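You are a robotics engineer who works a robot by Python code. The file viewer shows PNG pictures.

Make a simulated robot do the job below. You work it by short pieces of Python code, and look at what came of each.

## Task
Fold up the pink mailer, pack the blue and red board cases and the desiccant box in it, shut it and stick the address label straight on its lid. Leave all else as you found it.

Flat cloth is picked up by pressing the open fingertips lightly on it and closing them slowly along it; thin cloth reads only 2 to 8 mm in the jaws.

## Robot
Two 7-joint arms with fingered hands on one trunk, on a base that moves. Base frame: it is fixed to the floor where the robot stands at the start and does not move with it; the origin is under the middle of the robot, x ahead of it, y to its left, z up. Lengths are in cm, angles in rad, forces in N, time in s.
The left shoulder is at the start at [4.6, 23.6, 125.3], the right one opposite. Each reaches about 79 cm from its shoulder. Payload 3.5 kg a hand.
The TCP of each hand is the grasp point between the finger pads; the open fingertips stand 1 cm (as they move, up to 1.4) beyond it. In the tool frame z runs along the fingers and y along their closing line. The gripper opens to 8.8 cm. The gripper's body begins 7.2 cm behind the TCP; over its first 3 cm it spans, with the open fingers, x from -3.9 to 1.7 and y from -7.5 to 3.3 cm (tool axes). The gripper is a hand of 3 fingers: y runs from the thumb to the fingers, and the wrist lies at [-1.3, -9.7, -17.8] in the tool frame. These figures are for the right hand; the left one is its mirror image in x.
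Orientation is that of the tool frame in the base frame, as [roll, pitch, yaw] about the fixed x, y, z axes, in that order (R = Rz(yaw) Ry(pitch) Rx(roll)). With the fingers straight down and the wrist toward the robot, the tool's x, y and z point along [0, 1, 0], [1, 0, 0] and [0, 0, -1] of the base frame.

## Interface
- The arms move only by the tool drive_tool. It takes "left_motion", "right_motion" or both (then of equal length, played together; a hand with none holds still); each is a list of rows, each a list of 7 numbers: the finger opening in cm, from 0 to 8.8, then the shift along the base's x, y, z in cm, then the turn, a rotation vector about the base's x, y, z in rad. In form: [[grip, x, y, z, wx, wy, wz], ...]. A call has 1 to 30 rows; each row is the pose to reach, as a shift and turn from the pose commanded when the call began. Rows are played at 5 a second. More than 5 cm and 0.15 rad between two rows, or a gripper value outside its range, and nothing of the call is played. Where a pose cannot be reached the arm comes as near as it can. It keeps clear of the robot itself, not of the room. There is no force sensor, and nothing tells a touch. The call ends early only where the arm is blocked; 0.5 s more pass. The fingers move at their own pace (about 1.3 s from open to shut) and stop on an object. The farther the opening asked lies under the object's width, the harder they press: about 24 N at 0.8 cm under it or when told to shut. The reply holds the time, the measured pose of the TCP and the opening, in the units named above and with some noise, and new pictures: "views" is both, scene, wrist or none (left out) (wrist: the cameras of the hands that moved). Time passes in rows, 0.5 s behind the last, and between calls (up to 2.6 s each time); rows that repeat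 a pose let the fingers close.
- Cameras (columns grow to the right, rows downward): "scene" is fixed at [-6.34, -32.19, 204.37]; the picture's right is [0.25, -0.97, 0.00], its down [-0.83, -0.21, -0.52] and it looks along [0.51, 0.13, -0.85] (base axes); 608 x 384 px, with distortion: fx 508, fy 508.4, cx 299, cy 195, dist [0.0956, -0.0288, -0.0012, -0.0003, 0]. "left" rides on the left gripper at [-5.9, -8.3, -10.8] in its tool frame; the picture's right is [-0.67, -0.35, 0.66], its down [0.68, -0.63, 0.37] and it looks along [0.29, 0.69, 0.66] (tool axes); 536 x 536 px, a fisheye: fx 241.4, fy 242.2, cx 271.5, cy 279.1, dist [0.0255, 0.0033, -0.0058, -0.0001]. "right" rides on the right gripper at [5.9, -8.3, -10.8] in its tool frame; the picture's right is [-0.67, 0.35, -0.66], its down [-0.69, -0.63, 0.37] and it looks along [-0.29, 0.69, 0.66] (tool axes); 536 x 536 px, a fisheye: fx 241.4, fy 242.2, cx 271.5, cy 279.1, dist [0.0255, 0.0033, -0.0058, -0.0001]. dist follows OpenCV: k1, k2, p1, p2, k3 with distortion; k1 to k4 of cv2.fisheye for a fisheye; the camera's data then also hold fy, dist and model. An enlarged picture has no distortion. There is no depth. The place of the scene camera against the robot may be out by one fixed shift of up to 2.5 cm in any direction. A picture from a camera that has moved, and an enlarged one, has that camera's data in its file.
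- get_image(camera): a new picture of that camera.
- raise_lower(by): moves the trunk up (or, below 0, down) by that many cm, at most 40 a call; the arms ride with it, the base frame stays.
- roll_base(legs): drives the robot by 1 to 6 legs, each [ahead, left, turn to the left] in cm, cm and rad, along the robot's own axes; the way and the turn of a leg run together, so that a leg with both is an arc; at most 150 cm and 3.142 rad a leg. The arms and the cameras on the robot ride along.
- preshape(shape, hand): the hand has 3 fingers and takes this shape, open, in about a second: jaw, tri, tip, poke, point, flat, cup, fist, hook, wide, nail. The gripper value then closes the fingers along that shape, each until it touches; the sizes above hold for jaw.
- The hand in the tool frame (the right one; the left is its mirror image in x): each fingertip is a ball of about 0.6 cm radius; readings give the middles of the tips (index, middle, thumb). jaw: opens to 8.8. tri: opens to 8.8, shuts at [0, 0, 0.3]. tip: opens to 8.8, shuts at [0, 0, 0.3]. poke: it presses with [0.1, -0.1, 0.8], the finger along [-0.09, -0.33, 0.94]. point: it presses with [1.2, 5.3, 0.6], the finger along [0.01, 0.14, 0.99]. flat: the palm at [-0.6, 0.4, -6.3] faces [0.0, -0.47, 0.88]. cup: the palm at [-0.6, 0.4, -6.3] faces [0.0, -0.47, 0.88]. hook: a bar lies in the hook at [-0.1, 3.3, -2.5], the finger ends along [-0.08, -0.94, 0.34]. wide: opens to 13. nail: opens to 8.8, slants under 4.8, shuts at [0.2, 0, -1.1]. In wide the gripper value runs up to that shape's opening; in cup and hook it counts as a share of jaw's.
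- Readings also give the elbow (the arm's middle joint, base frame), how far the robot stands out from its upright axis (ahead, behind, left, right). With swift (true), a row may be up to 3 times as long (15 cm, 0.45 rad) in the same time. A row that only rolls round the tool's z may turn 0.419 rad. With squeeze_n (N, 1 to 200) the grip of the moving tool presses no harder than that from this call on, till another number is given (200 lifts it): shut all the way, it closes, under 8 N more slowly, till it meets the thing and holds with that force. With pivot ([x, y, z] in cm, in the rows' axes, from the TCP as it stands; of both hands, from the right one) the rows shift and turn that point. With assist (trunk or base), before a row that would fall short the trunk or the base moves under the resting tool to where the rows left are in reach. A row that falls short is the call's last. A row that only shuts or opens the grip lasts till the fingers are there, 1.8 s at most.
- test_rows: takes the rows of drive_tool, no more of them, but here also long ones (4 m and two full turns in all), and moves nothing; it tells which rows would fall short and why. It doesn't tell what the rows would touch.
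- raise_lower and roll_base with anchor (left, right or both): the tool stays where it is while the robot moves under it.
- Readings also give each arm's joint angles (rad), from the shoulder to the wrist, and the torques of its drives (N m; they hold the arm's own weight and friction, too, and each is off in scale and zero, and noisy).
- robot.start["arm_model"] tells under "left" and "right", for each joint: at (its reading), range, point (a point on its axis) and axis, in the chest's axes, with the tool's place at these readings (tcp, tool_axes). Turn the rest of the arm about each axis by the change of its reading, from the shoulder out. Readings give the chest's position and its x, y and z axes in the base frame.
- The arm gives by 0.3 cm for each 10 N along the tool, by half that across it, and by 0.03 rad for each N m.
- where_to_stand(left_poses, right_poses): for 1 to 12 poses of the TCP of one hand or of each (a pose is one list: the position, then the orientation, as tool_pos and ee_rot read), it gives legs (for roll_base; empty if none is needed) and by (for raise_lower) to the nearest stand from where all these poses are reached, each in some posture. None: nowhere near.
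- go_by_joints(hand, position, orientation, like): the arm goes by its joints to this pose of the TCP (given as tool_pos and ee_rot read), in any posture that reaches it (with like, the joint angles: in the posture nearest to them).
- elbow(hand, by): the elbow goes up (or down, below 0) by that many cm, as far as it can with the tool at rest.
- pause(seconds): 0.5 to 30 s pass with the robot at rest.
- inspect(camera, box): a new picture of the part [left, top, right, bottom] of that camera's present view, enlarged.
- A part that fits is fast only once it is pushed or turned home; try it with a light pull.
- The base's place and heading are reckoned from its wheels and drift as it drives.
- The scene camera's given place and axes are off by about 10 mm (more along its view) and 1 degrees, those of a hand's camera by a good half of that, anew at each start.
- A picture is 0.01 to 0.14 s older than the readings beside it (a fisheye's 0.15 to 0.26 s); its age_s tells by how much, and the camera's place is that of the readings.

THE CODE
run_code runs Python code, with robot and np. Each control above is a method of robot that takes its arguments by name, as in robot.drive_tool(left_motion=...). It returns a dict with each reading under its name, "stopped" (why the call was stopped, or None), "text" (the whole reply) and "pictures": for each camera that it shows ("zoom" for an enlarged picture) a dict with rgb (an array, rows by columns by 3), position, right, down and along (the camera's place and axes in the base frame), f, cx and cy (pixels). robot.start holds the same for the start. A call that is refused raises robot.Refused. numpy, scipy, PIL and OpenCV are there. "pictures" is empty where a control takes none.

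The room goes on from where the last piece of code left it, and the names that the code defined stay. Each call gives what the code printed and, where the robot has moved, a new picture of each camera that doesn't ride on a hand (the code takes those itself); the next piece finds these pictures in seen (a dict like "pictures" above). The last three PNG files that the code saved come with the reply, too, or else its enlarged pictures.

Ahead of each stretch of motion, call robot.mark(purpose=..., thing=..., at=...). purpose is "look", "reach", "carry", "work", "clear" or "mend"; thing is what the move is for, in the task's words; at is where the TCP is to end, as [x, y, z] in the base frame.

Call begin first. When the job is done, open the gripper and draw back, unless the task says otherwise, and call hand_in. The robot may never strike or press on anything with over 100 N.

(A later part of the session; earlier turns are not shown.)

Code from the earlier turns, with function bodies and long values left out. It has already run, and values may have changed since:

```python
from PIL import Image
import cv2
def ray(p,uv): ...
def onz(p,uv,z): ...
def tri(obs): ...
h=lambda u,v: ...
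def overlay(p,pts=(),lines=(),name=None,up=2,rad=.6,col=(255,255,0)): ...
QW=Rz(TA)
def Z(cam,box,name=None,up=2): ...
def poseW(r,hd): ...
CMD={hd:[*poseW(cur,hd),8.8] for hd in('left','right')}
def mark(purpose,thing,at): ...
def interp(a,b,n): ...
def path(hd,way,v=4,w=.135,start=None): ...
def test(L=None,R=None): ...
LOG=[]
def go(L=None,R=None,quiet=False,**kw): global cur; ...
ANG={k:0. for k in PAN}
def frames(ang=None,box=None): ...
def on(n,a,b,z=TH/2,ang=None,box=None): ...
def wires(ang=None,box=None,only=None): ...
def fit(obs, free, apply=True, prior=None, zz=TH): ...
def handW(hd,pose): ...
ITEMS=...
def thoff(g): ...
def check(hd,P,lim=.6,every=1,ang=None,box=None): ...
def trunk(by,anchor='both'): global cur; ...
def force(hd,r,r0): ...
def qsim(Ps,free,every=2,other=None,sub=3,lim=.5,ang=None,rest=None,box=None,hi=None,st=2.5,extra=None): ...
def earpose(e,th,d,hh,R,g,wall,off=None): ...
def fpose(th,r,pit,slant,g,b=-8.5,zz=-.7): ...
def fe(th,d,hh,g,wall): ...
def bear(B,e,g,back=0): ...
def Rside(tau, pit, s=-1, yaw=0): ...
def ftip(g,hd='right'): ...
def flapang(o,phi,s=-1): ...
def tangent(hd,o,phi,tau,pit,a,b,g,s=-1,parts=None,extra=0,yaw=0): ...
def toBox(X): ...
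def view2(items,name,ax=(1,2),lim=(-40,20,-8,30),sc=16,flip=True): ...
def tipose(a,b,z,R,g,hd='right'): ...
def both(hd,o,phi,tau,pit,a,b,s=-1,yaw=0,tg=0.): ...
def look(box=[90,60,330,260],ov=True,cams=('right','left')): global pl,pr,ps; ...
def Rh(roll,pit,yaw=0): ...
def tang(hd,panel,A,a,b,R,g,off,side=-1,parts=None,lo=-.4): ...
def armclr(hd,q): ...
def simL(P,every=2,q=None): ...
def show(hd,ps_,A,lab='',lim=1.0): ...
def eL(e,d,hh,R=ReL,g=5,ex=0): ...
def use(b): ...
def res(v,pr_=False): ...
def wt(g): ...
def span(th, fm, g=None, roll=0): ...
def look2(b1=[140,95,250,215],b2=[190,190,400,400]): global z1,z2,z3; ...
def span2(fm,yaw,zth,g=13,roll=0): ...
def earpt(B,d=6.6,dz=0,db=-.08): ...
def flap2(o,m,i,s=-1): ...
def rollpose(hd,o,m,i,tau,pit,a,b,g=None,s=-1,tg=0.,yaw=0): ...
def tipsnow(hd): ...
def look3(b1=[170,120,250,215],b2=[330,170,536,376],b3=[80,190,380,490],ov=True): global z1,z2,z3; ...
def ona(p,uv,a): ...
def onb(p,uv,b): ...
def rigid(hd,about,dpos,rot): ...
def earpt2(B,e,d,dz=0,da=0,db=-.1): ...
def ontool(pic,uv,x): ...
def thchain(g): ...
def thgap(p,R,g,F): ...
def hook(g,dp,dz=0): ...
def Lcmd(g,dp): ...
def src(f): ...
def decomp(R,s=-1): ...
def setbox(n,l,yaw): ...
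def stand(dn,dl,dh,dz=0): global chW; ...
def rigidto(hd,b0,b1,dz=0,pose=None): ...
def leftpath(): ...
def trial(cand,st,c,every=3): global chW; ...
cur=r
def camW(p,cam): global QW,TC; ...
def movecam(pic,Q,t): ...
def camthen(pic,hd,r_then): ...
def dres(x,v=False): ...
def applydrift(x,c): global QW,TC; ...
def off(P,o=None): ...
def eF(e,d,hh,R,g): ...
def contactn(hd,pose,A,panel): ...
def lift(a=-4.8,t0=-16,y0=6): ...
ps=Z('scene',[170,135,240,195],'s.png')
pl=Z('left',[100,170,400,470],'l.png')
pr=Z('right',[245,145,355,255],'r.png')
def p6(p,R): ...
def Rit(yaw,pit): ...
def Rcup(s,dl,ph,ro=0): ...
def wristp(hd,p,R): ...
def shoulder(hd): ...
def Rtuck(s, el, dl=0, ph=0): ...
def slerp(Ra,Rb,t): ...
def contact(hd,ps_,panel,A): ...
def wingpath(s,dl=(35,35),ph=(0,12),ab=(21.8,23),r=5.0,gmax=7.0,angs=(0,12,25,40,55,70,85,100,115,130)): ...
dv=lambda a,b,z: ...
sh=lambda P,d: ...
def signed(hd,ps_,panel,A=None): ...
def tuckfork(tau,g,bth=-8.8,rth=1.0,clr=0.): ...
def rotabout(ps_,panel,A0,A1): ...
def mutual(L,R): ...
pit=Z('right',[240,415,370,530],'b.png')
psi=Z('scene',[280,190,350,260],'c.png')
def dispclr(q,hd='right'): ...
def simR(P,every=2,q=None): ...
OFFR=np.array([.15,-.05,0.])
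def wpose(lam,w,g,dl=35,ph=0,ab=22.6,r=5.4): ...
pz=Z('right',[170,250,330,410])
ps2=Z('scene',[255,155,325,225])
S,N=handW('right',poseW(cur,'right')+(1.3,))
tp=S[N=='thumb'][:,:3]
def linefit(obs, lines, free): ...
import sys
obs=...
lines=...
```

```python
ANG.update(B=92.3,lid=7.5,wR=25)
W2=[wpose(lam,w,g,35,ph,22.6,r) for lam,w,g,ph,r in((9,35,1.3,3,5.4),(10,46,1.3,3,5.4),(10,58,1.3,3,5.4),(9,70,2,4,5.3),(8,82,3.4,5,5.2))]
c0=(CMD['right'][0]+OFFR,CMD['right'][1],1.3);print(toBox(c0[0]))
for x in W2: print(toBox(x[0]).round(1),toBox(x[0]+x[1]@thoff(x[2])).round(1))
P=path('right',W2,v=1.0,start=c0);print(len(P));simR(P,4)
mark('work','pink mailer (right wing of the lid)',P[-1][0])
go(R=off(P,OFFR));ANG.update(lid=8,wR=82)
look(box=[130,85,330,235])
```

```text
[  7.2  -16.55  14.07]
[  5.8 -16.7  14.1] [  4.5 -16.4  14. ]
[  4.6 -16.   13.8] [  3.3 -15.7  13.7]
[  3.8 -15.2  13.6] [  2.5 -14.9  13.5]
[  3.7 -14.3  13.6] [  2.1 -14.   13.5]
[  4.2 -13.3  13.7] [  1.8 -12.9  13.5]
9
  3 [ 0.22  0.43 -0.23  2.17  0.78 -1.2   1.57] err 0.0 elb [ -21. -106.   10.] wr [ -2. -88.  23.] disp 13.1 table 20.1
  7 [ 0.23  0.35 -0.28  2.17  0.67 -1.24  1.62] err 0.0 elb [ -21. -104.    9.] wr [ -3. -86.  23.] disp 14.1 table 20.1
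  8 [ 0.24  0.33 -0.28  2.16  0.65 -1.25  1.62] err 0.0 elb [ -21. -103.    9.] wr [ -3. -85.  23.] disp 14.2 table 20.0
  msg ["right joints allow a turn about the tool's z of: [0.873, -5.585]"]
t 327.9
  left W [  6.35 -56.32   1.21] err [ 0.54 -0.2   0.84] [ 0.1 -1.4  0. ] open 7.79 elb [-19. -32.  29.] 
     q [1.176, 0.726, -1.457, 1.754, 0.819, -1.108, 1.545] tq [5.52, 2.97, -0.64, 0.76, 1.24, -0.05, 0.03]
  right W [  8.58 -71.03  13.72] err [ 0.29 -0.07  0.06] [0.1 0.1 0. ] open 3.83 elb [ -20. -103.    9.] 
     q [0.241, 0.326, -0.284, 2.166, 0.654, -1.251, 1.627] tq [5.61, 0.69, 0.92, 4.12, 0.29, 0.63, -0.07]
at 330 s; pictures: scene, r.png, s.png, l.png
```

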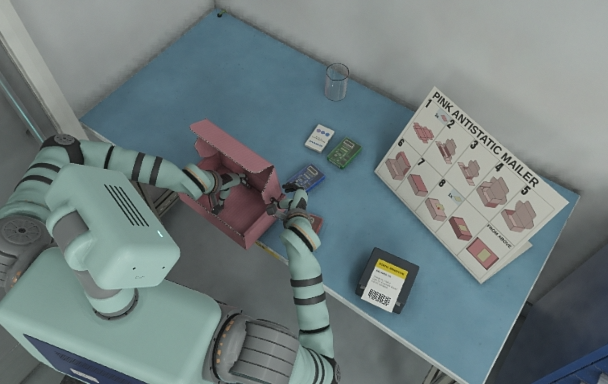

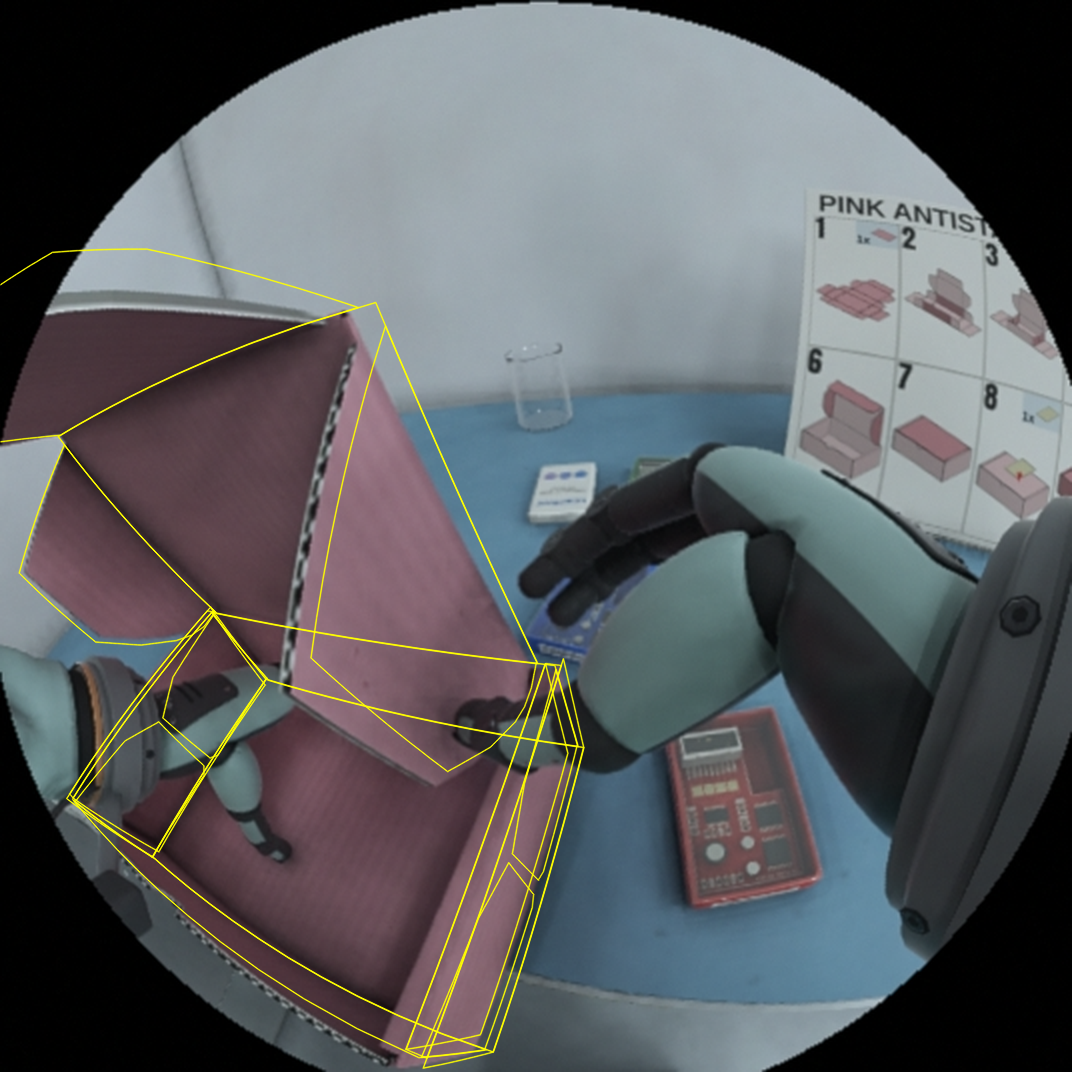

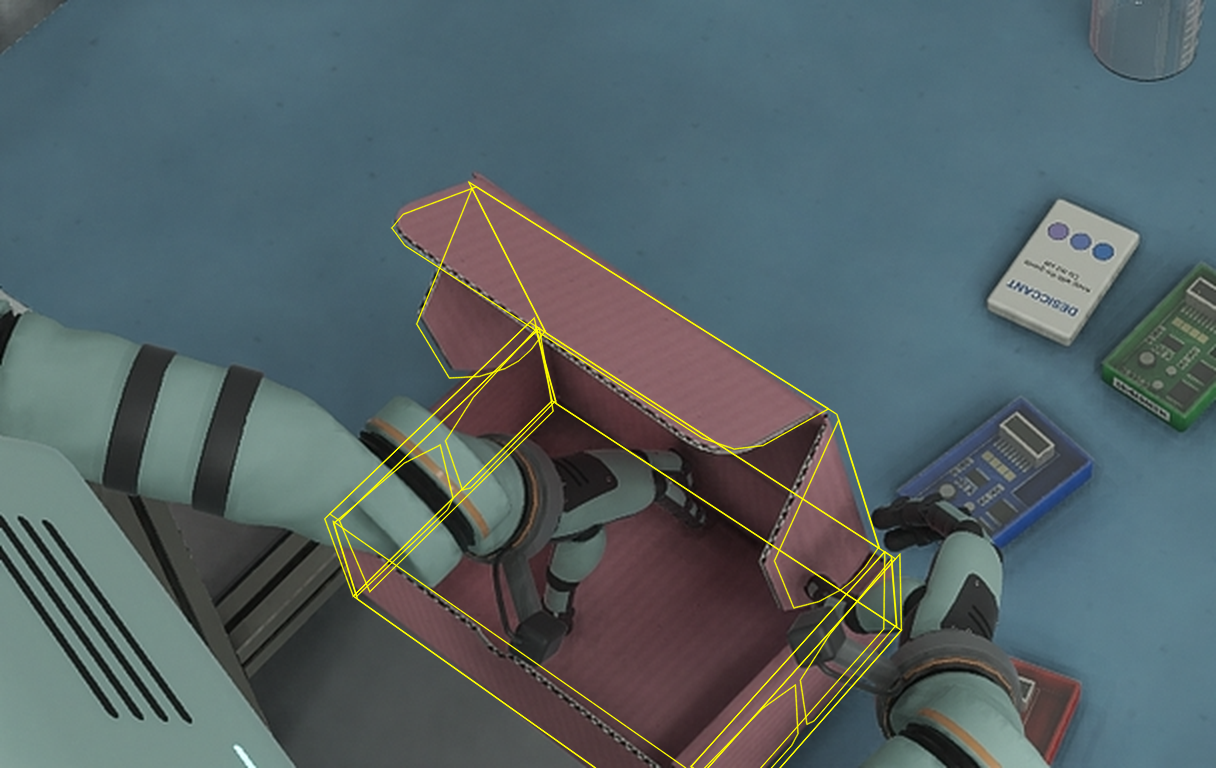

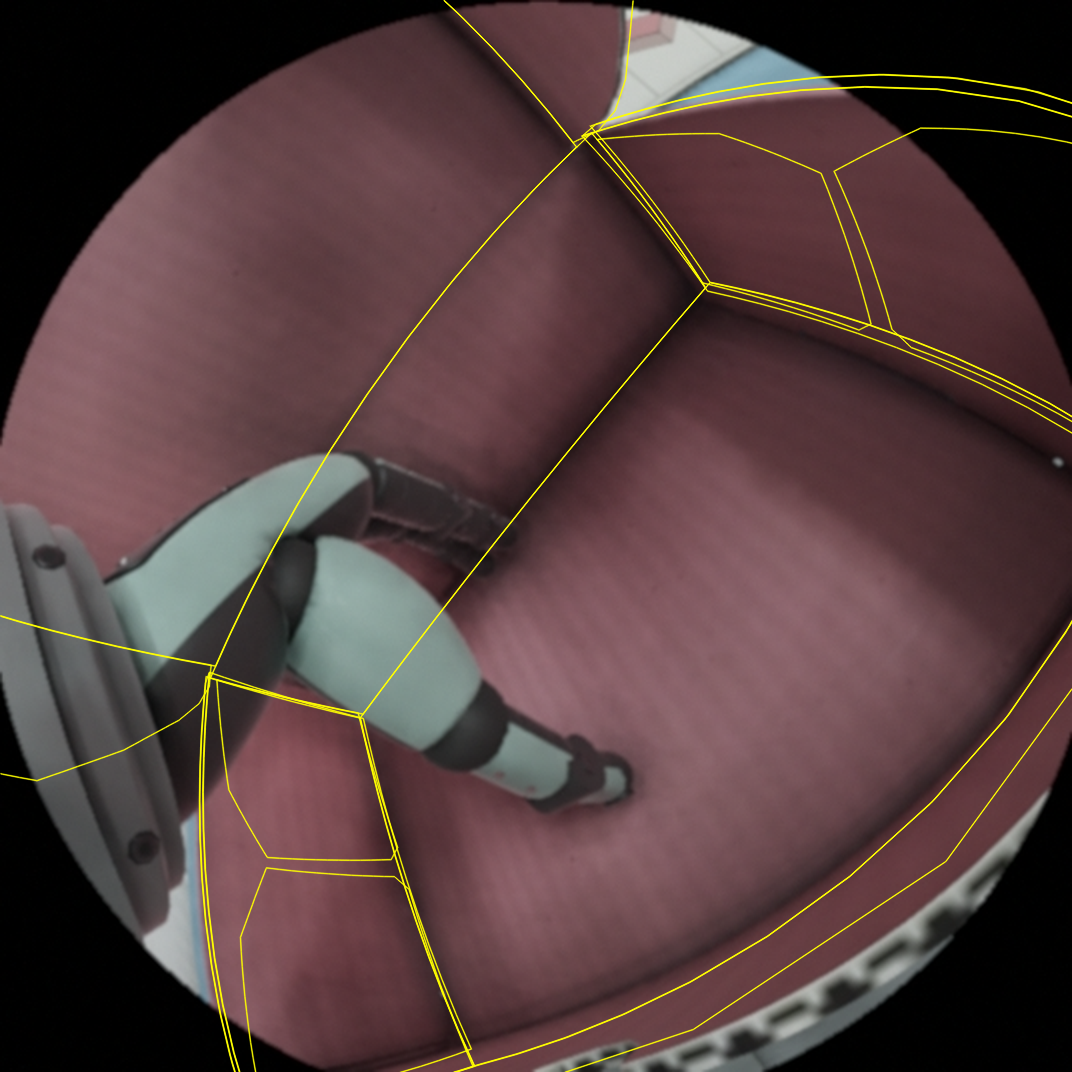

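```python
obs=[(ps,(476,174),'lid',31.5,11.35,.1),(ps,(421,318),'wL',28.55,18.2),(ps,(828,410),'lid',31.5,-11.3,.1),
     (pr,(347,313),'lid',31.5,-11.3,.1),(pr,(287,690),'wR',28.55,-18.15,.1),(pr,(435,786),'wR',22.75,-18.15,.1),(ps,(762,560),'wR',28.55,-18.15,.1),
     (pl,(697,295),'base',8.1,-11.9),(pr,(266,680),'base',8.1,11.9),(ps,(337,523),'F',-15.9,12.6),(pr,(22,573),'wL',28.55,18.2),(pr,(388,1062),'F',-15.9,-12.0)]
fit(obs,['lid','wL','wR','n','l','yaw'])
def wpose2(B,lam,w,g,dl,ph,ab,r):
    R=Rcup(-1,dl,ph);return tang('right','wR',{'wR':w,'lid':lam,'B':B},ab,-(11.3+r),R,g,thoff(g),-1,['thumb'])
W3=[wpose2(*k) for k in((92,6,96,5.2,34,6,22.7,5.1),(91,4,108,6.6,33,8,22.8,5.0),(90,2,120,7,32,9,22.9,5.0),(89,1,130,7,30,10,23,4.9))]
R=W3[-1][1];pinR=(on('lid',23.3,-8.2,.75,{'B':88,'lid':0})-R@np.array([0,0,.3]),R,1.3)
c0=(CMD['right'][0]+OFFR,CMD['right'][1],3.4)
P=path('right',W3,v=1.4,start=c0);P+=interp(P[-1],pinR,6)+[pinR]
for x in P: print(toBox(x[0]+x[1]@thoff(x[2])).round(1),toBox(x[0]+x[1]@ftip(x[2])).round(1))
print(toBox(on('lid',23,-11.3)),toBox(on('lid',23,-11.3,.1,{'B':89,'lid':1})))
```

```text
{'lid': 7.7, 'wL': 103.1, 'wR': 81.8, 'n': 4.3, 'l': -57.3, 'yaw': -2.5}
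res [0.46 0.12 0.32 0.11 0.38 0.19 0.13 0.41 0.25 0.95 0.24 0.15]
[  2.1 -11.7  13.9] [  8.4 -12.4  13.6]
[  2.4 -11.2  14.1] [  9.4 -12.1  13.9]
[  2.7 -10.7  14.3] [ 10.4 -11.8  14.1]
[ 3.4 -9.7 14.7] [ 11.5 -11.   14.4]
[ 4.2 -9.  14.9] [ 12.3 -10.5  14.7]
[ 4.7 -8.9 15. ] [ 11.8 -10.1  14.8]
[ 5.1 -8.7 15.1] [11.3 -9.8 14.8]
[ 5.5 -8.5 15.1] [10.8 -9.5 14.9]
[ 5.9 -8.4 15.2] [10.3 -9.2 14.9]
[ 6.3 -8.2 15.2] [ 9.8 -8.8 15. ]
[ 6.7 -8.1 15.3] [ 9.3 -8.5 15.1]
[ 6.7 -8.1 15.3] [ 9.3 -8.5 15.1]
[  6.65 -11.3   14.82] [  8.3  -11.3   14.93]
at 330 s; pictures: none, as the robot has not moved
```

```python
mark('work','pink mailer (right wing of the lid)',pinR[0])
go(R=off(P,OFFR));ANG.update(B=88,lid=0,wR=163)
look(box=[130,85,330,235])
```

```text
msg ["right joints allow a turn about the tool's z of: [0.524, -5.585]"]
t 333.4
  left W [  6.24 -56.42   1.08] err [ 0.43 -0.3   0.71] [-0.  -1.1  0.2] open 7.66 elb [-19. -32.  28.] 
     q [1.176, 0.728, -1.456, 1.758, 0.82, -1.114, 1.548] tq [6.97, 3.23, -0.17, -0.32, 0.75, -0.18, -0.03]
  right W [ 11.84 -66.11  15.46] err [ 0.09 -0.04  0.07] [-0.   0.2 -0. ] open 2.09 elb [-18. -98.  10.] 
     q [0.374, 0.209, -0.346, 2.033, 0.438, -1.22, 1.794] tq [7.74, -1.34, 1.13, 4.59, 0.16, 0.86, -0.09]
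at 335 s; pictures: scene, r.png, s.png, l.png
```

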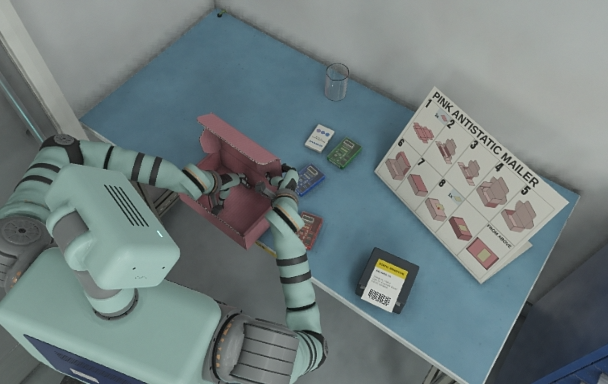

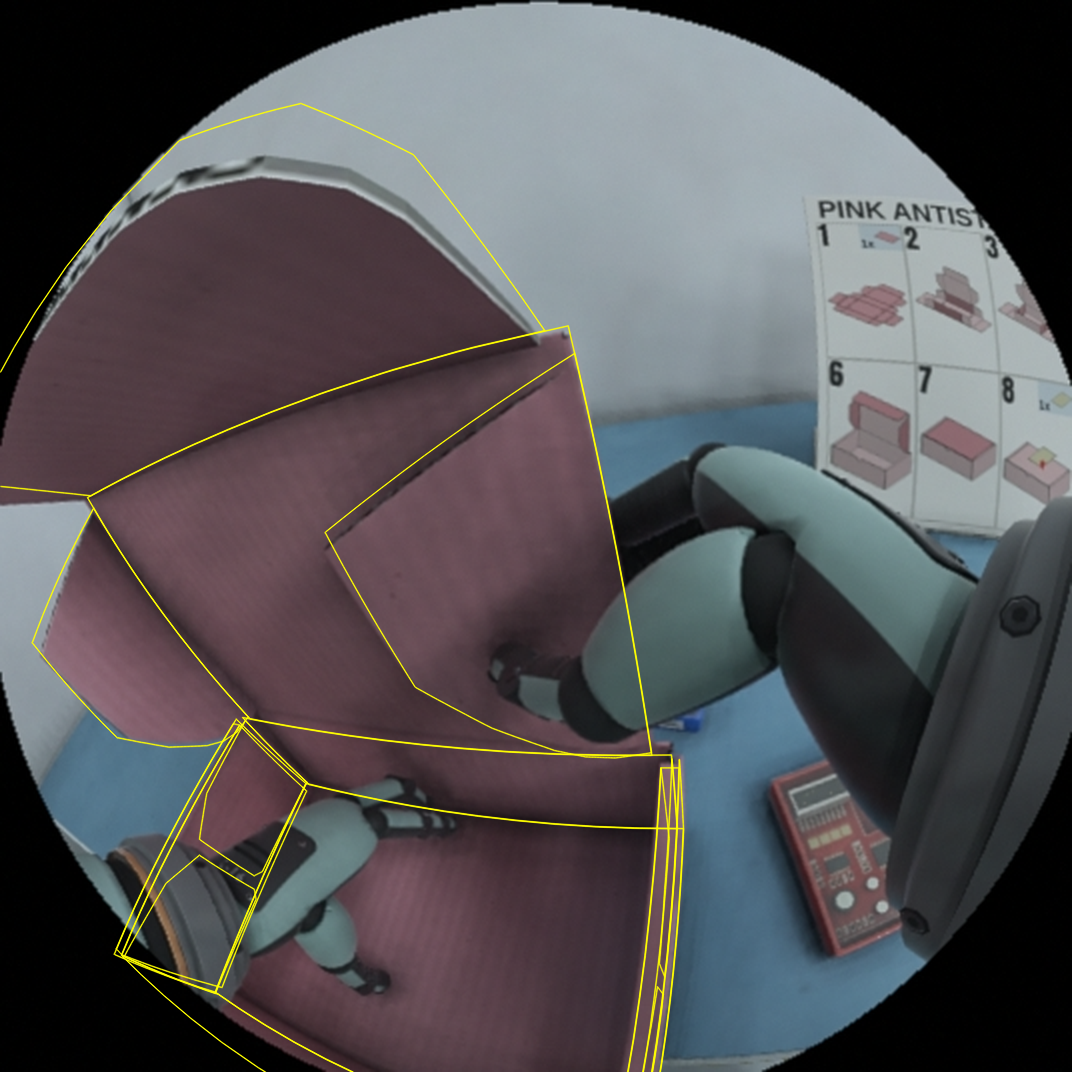

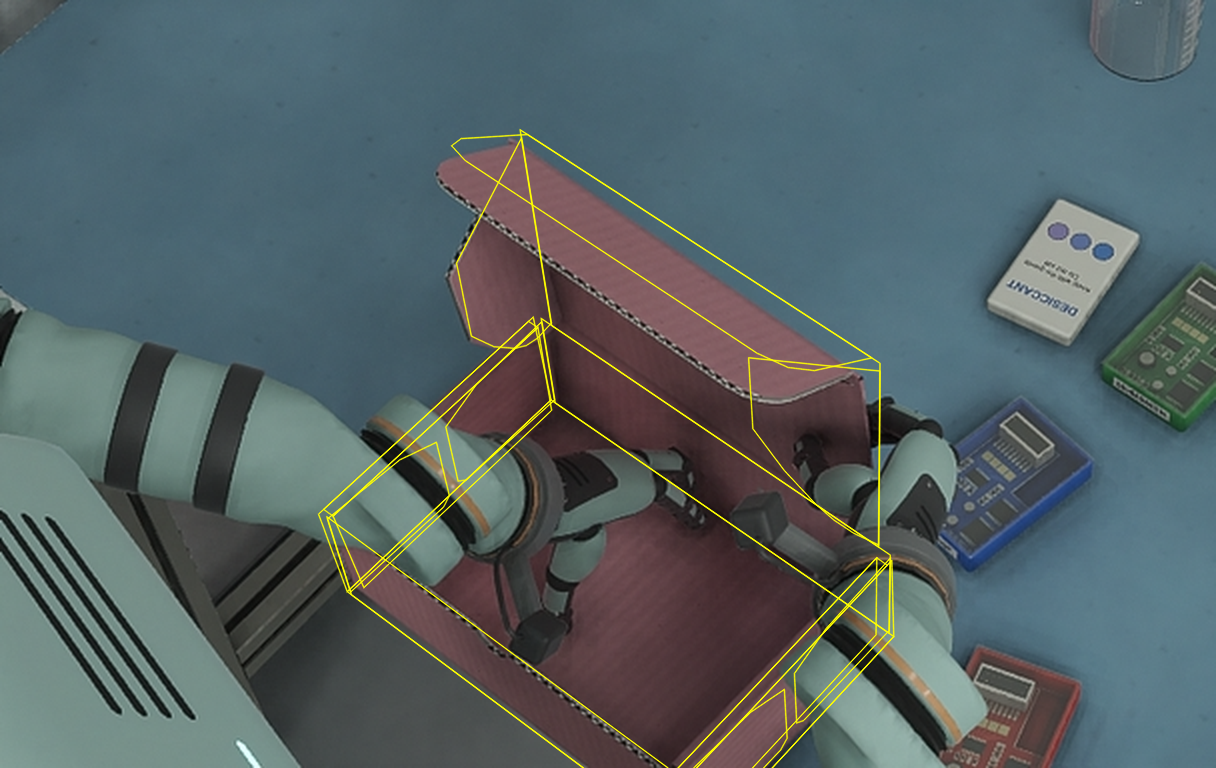

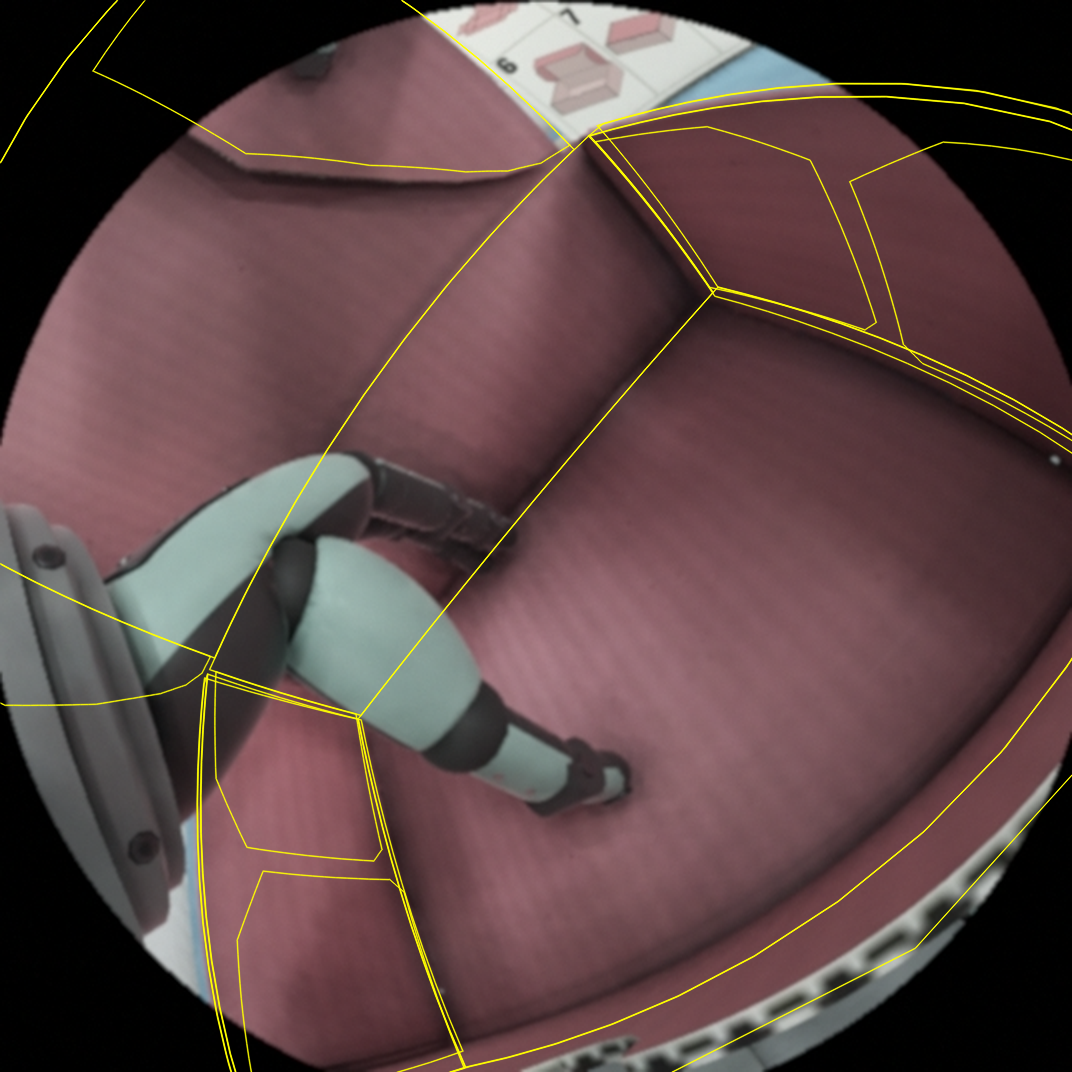

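```python
def rect(p,uvs,z):
    X=np.array([onz(p,h(*u),z) for u in uvs]);c=X.mean(0);e=(X[1]-X[0]+X[2]-X[3])/2;f=(X[3]-X[0]+X[2]-X[1])/2
    print('c',c.round(2),'L %.2f W %.2f yaw %.3f / %.3f'%(np.linalg.norm(e),np.linalg.norm(f),np.arctan2(e[1],e[0]),np.arctan2(f[0],-f[1])));return c
# corners: near-left, far-left, far-right, near-right
rect(ps2,[(577,289),(841,84),(998,220),(732,429)],2.2)
rect(psi,[(327,547),(474,229),(697,309),(557,628)],2.2)
for z in (1.2,1.5,1.8,2.1): rect(pit,[(270,180),(413,94),(507,209),(358,322)],z)
for z in (2.,2.2,2.5): rect(pit,[(402,418),(595,313),(730,520),(527,688)],z)
pd=Z('scene',[350,238,430,322],'a.png')
pd2=Z('scene',[295,115,365,175],'b.png')
pd3=Z('scene',[455,225,525,285],'c.png')
```

```text
c [ 22.52 -69.58   2.2 ] L 9.47 W 5.85 yaw -0.198 / -0.195
c [  9.25 -78.96   2.2 ] L 9.48 W 5.93 yaw 0.235 / 0.242
c [ 37.66 -63.8    1.2 ] L 8.74 W 5.30 yaw 0.094 / 0.114
c [ 37.39 -63.93   1.5 ] L 8.66 W 5.25 yaw 0.094 / 0.114
c [ 37.13 -64.07   1.8 ] L 8.58 W 5.20 yaw 0.094 / 0.114
c [ 36.86 -64.21   2.1 ] L 8.51 W 5.16 yaw 0.094 / 0.114
c [ 37.24 -73.01   2.  ] L 9.47 W 5.88 yaw -0.075 / -0.074
c [ 37.06 -73.05   2.2 ] L 9.41 W 5.84 yaw -0.075 / -0.074
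c [ 36.79 -73.11   2.5 ] L 9.33 W 5.79 yaw -0.075 / -0.074
at 337 s; pictures: a.png, b.png, c.png
```

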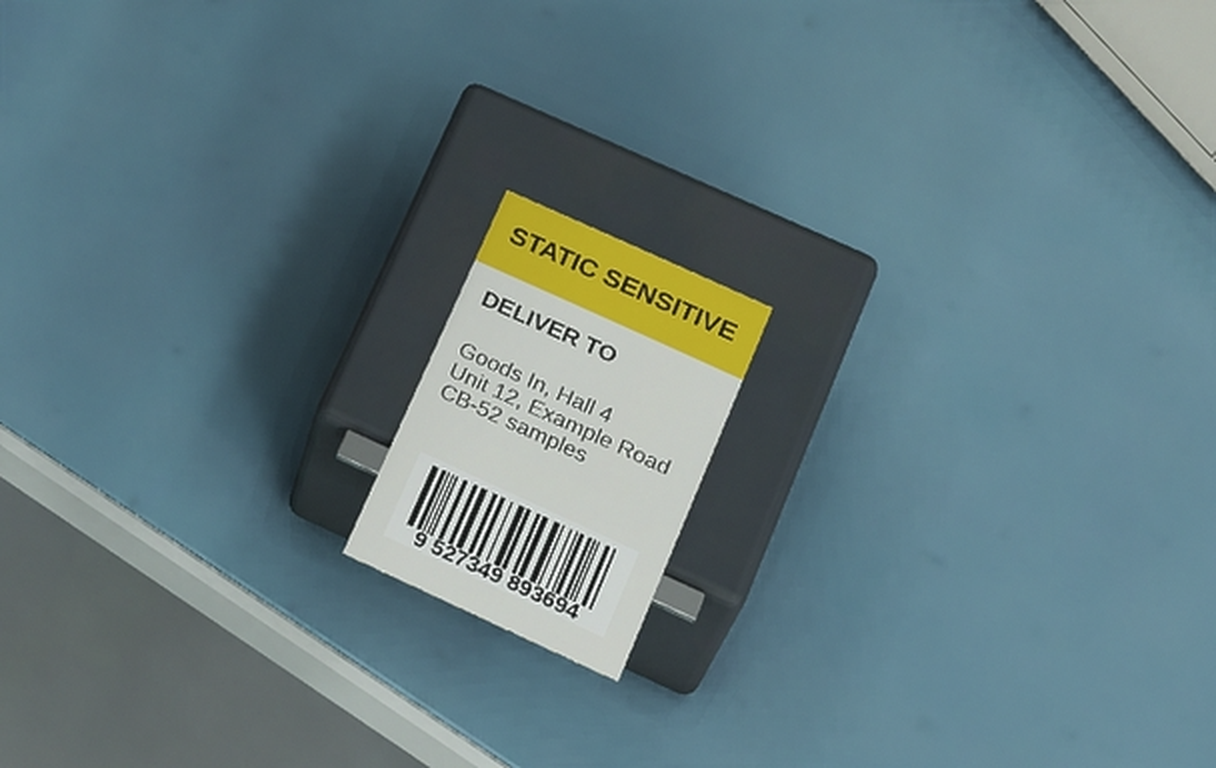

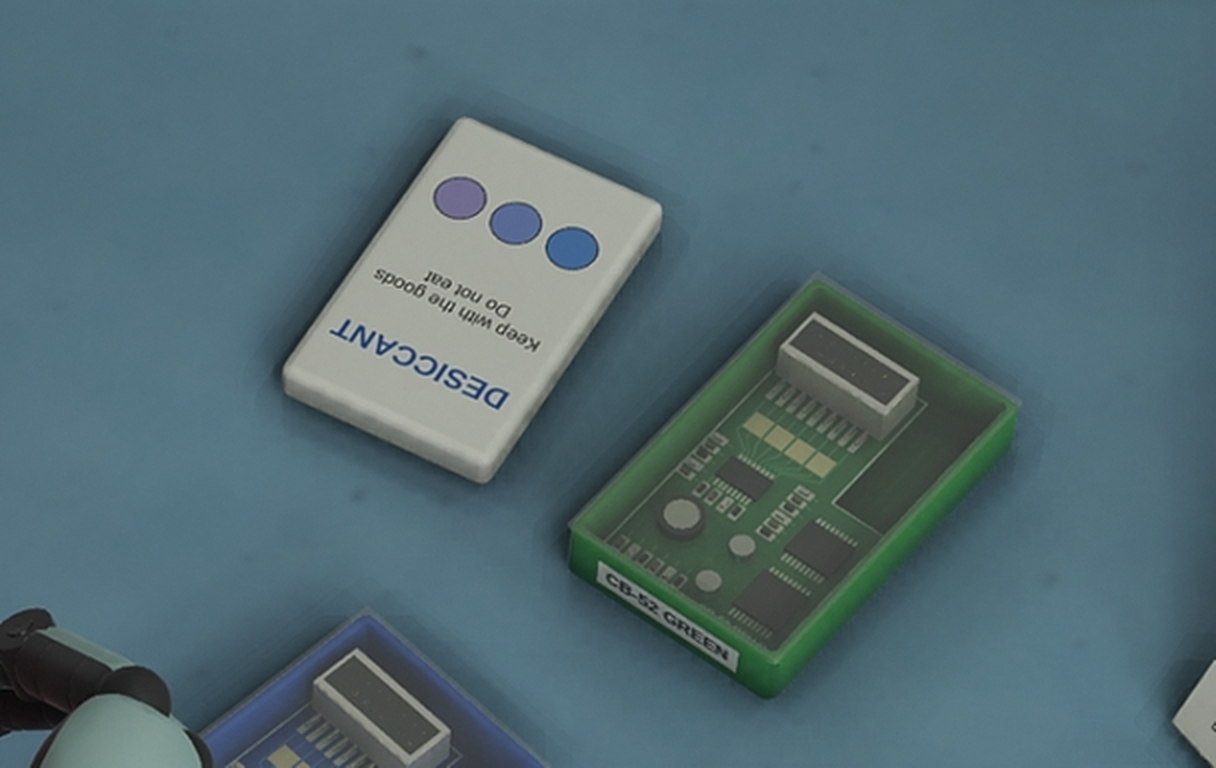

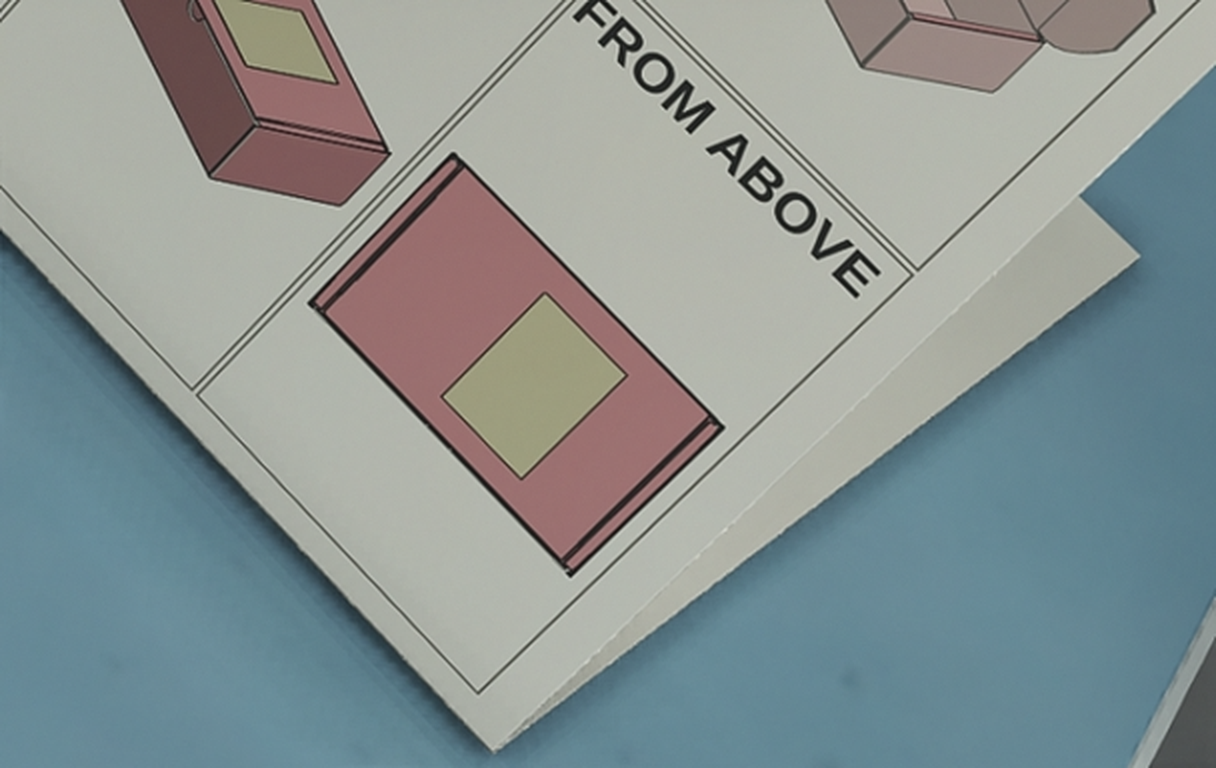

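```python
H=cv2.getPerspectiveTransform(np.float32([(310,302),(454,154),(724,427),(571,576)]),np.float32([(-8.2,12.8),(8.2,12.8),(8.2,-12.8),(-8.2,-12.8)]))
Lc=cv2.perspectiveTransform(np.float32([[(441,397),(545,292),(627,375),(521,480),(326,311),(462,167),(708,420),(564,556)]]),H)[0];print(Lc.round(2),Lc[:4].mean(0))
for top,bot in(((322,412),(291,508)),((742,597),(693,693))):
    B_=onz(pd,h(*bot),0);d=ray(pd,h(*top));o=np.asarray(pd['position']);t=((B_-o)[:2]@d[:2])/(d[:2]@d[:2]);print(B_.round(2),(o+t*d).round(2))
for z in (6,7,8,9):
    print(z,end=' ');rect(pd,[(342,552),(507,190),(773,308),(620,681)],z)
    print('   body',end=' ');rect(pd,[(320,413),(469,82),(881,262),(744,598)],z)
for z in (1.5,1.8,2.1): rect(pd2,[(282,371),(462,116),(664,207),(488,463)],z)
rect(pd2,[(568,526),(818,271),(1021,403),(777,657)],2.2)
```

```text
[[ -5.87   1.77]
 [  5.7    1.79]
 [  5.72  -5.96]
 [ -5.84  -5.97]
 [ -7.77  11.56]
 [  7.93  11.78]
 [  7.71 -11.76]
 [ -7.52 -11.54]] [-0.07 -2.09]
[  2.39 -98.93   0.  ] [  2.41 -99.02   7.1 ]
[   4.3  -110.58    0.  ] [   4.29 -110.52    7.47]
6 c [   6.19 -104.28    6.  ] L 11.56 W 7.74 yaw 0.160 / 0.159
   body c [   9.15 -103.83    6.  ] L 10.72 W 11.95 yaw 0.163 / 0.169
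7 c [   5.75 -104.36    7.  ] L 11.46 W 7.67 yaw 0.160 / 0.159
   body c [   8.69 -103.91    7.  ] L 10.62 W 11.85 yaw 0.163 / 0.169
8 c [   5.32 -104.44    8.  ] L 11.36 W 7.60 yaw 0.160 / 0.159
   body c [   8.23 -103.99    8.  ] L 10.53 W 11.74 yaw 0.163 / 0.169
9 c [   4.89 -104.52    9.  ] L 11.26 W 7.54 yaw 0.160 / 0.159
   body c [   7.78 -104.08    9.  ] L 10.44 W 11.64 yaw 0.163 / 0.169
c [ 37.24 -64.11   1.5 ] L 8.76 W 5.44 yaw 0.102 / 0.106
c [ 37.04 -64.23   1.8 ] L 8.73 W 5.43 yaw 0.102 / 0.106
c [ 36.84 -64.36   2.1 ] L 8.71 W 5.41 yaw 0.102 / 0.106
c [ 36.93 -73.25   2.2 ] L 9.45 W 5.88 yaw -0.070 / -0.063
at 337 s; pictures: none, as the robot has not moved
```

```python
ITEMS.update(blue=(22.5,-69.55,-.197,9.45,5.85,2.2),red=(9.25,-78.96,.238,9.45,5.87,2.2),green=(37,-73.15,-.07,9.45,5.87,2.2),desi=(37.1,-64.15,.104,8.75,5.42,1.7),disp=(8.5,-103.95,.163,10.6,11.85,7.4))
ANG.update(tuck=57,wR=94,wL=101,lid=3,B=88)
e=W3[-1]
rel=[(x[0],x[1],g_) for x,g_ in zip(interp(pinR,e,3),(3.4,5.4,7.))]
Rb=Rit(-.197,15);wait=(np.array([10.3,-78.6,10.]),Rb,7.6)
P=rel+path('right',[(e[0]+dv(-.6,-2.2,0),e[1],7.,1.2),(e[0]+dv(-1.2,-6,.2),e[1],7.,1.9),(e[0]+dv(-1.6,-10.5,-1.),slerp(e[1],Rb,.4),7.3,3),wait],w=.146,start=rel[-1])
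print(len(P));check('right',P[5:],.9);simR(P,3)
if test(R=off(P,OFFR)):
    mark('reach','blue board case',wait[0])
    go(R=off(P,OFFR))
    look(box=[130,85,350,255])
```

```text
23
   right 0 wR/thumb 0.6 
  2 [ 0.35  0.25 -0.33  2.03  0.46 -1.17  1.77] err 0.0 elb [ -18. -100.   10.] wr [ -1. -81.  23.] disp 16.4 table 18.9
  5 [ 0.28  0.33 -0.29  2.11  0.53 -1.17  1.76] err 0.0 elb [ -20. -103.   10.] wr [ -2. -85.  23.] disp 16.0 table 19.6
  8 [ 0.25  0.49 -0.27  2.16  0.67 -1.11  1.65] err 0.0 elb [ -19. -107.   11.] wr [ -2. -88.  23.] disp 15.3 table 20.3
  11 [ 0.32  0.78 -0.34  2.13  0.89 -0.97  1.32] err 0.0 elb [ -16. -113.   17.] wr [  1. -91.  24.] disp 15.8 table 21.9
  14 [ 0.43  0.98 -0.46  2.09  1.09 -0.88  0.95] err 0.0 elb [ -13. -116.   22.] wr [  3. -92.  26.] disp 17.6 table 24.4
  17 [ 0.59  1.06 -0.61  2.04  1.24 -0.9   0.59] err 0.0 elb [ -10. -116.   25.] wr [  4. -91.  27.] disp 18.9 table 26.1
  20 [ 0.72  1.06 -0.74  2.01  1.32 -1.    0.3 ] err 0.0 elb [  -8. -115.   27.] wr [  5. -89.  27.] disp 19.8 table 27.2
  22 [ 0.8   1.05 -0.82  2.    1.34 -1.09  0.13] err 0.0 elb [  -7. -114.   28.] wr [  5. -87.  28.] disp 20.2 table 27.5
test 23 ['every row is in reach']
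  msg ["right joints allow a turn about the tool's z of: [2.443, -4.363]"]
t 341.7
  left W [  6.23 -56.41   1.06] err [ 0.41 -0.29  0.69] [-0.  -1.1  0.2] open 7.65 elb [-19. -31.  28.] 
     q [1.176, 0.728, -1.457, 1.758, 0.82, -1.112, 1.546] tq [6.77, 2.84, 0.67, -0.34, 0.76, -0.06, -0.02]
  right W [ 10.22 -78.54  10.07] err [0.07 0.01 0.07] [-0.1  0.   0.2] open 7.64 elb [  -7. -113.   27.] 
     q [0.789, 1.045, -0.799, 2.009, 1.349, -1.121, 0.138] tq [9.07, 9.38, 6.05, 2.04, 0.03, 0.22, -0.07]
at 344 s; pictures: scene, r.png, s.png, l.png
```

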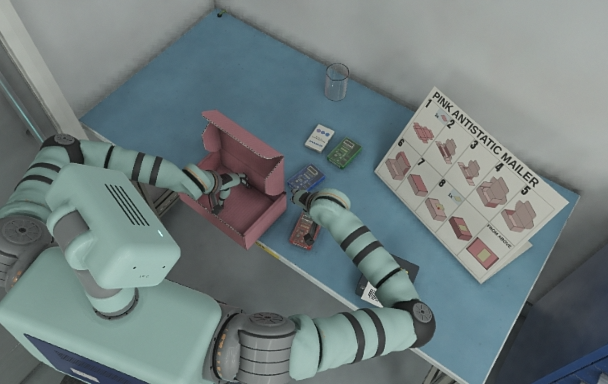

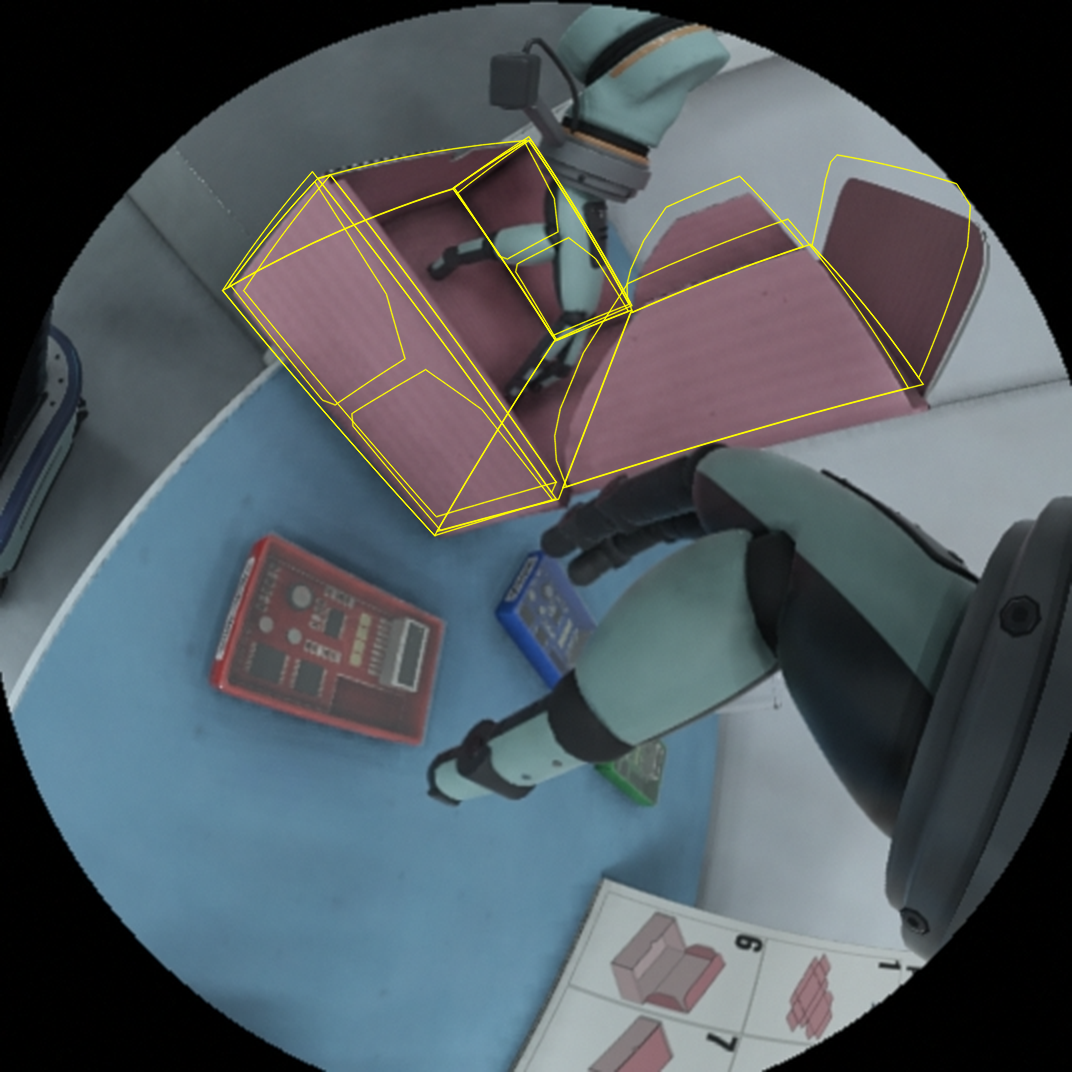

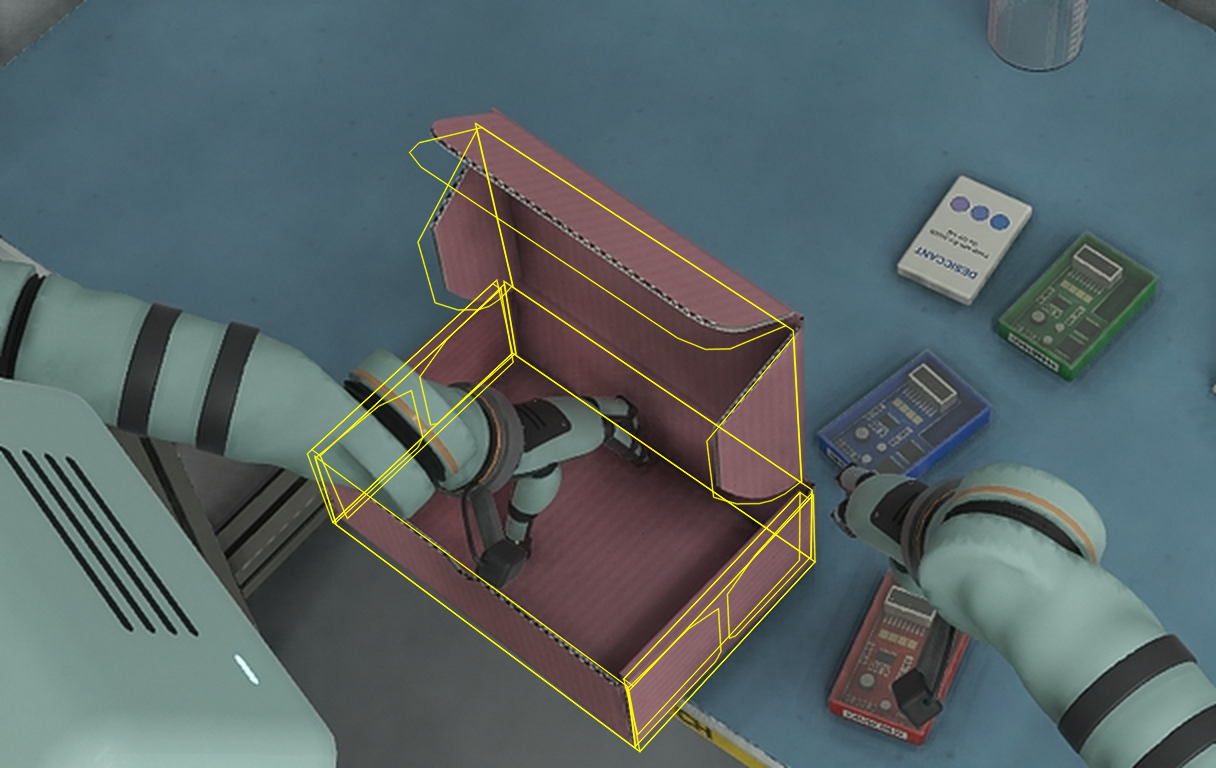

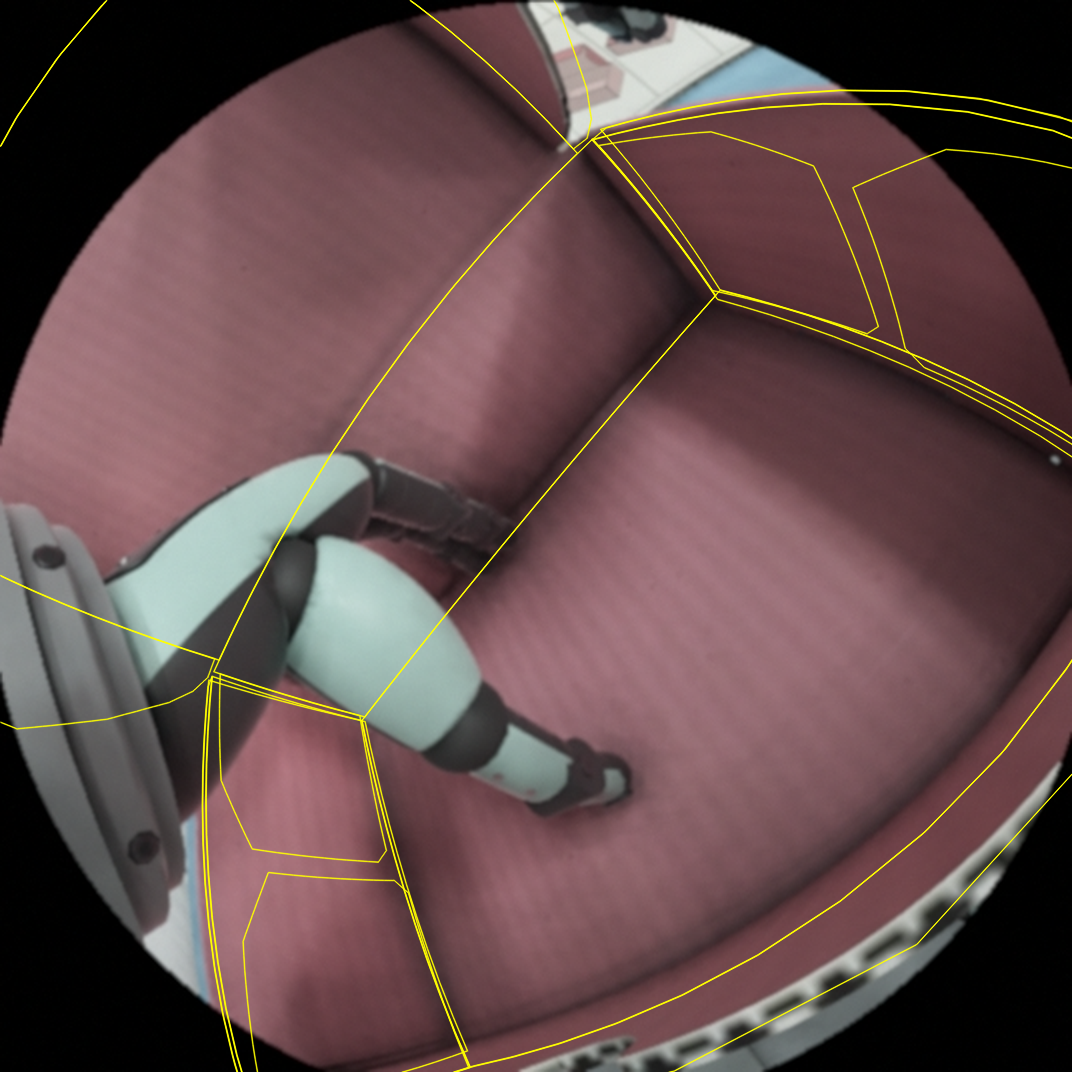

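```python
rect(pr,[(265,535),(446,621),(421,742),(211,684)],2.2);print(onz(pr,h(604,878),0),onz(pd,h(0,0),0))
prb=pr
hb=cur['robot x, y, heading'][2];fw=QW.T@np.array([np.cos(hb),np.sin(hb),0]);lf=np.array([-fw[1],fw[0],0]);print(fw)
legs=[[float(d@fw),float(d@lf),0.] for d in(np.array([2.8,7.3,0]),np.array([8,.8,0]))];print(legs)
mark('carry','pink mailer',CMD['left'][0]+[10.8,8.1,0])
pL0,RL0=poseW(cur,'left');pR0,RR0=poseW(cur,'right');CM0={k:list(v) for k,v in CMD.items()};r0=cur
r=robot.roll_base(legs=legs);cur=r;LOG.append(r);print(r['text'])
```

```text
c [  9.39 -79.     2.2 ] L 9.38 W 5.62 yaw 0.258 / 0.211
[ 38.06 -83.37   0.  ] [ 10.66 -83.6    0.  ]
[0.97 0.26 0.  ]
[[4.595207178913493, 6.325667631393693, 0.0], [7.934208161485143, -1.2993617087718614, 0.0]]
time_s: 350.3
left_tool_pos: [74.76, 6.68, 81.08]
left_ee_rot: [3.129, -0.005, 1.066]
left_opening: 7.6
left_shape: jaw
left_fingertips: [[-0.49, 4.98, 0.22], [0.9, 5.01, 0.28], [-0.05, -4.41, 0.07]]
left_joint angles: [1.18, 0.728, -1.457, 1.754, 0.831, -1.11, 1.541]
left_joint torques: [7.48, 3.09, -0.23, -0.77, 0.75, -0.3, -0.03]
left_elbow: [60.26, 39.19, 108.35]
right_tool_pos: [70.39, -15.58, 90.12]
right_ee_rot: [3.14, 0.263, 2.571]
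right_opening: 7.64
right_shape: jaw
right_fingertips: [[0.52, 4.32, 0.35], [-0.96, 4.42, 0.28], [0.02, -4.51, 0.26]]
right_joint angles: [0.785, 1.045, -0.798, 2.009, 1.346, -1.119, 0.14]
right_joint torques: [9.16, 8.09, 6.1, 1.65, 0.03, 0.31, -0.15]
right_elbow: [42.26, -42.03, 107.27]
trunk travel left (down, up): [-25.5, 20.0]
robot x, y, heading: [24.47, 6.93, -0.116]
stands out: [56.3, 25.6, 42.8, 53.7]
chest position: [24.9, 6.58, 117.86]
chest axes: [[0.9877, -0.1141, -0.1071], [0.1148, 0.9934, 0.0006], [0.1063, -0.0129, 0.9942]]
at 351 s; pictures: scene
```

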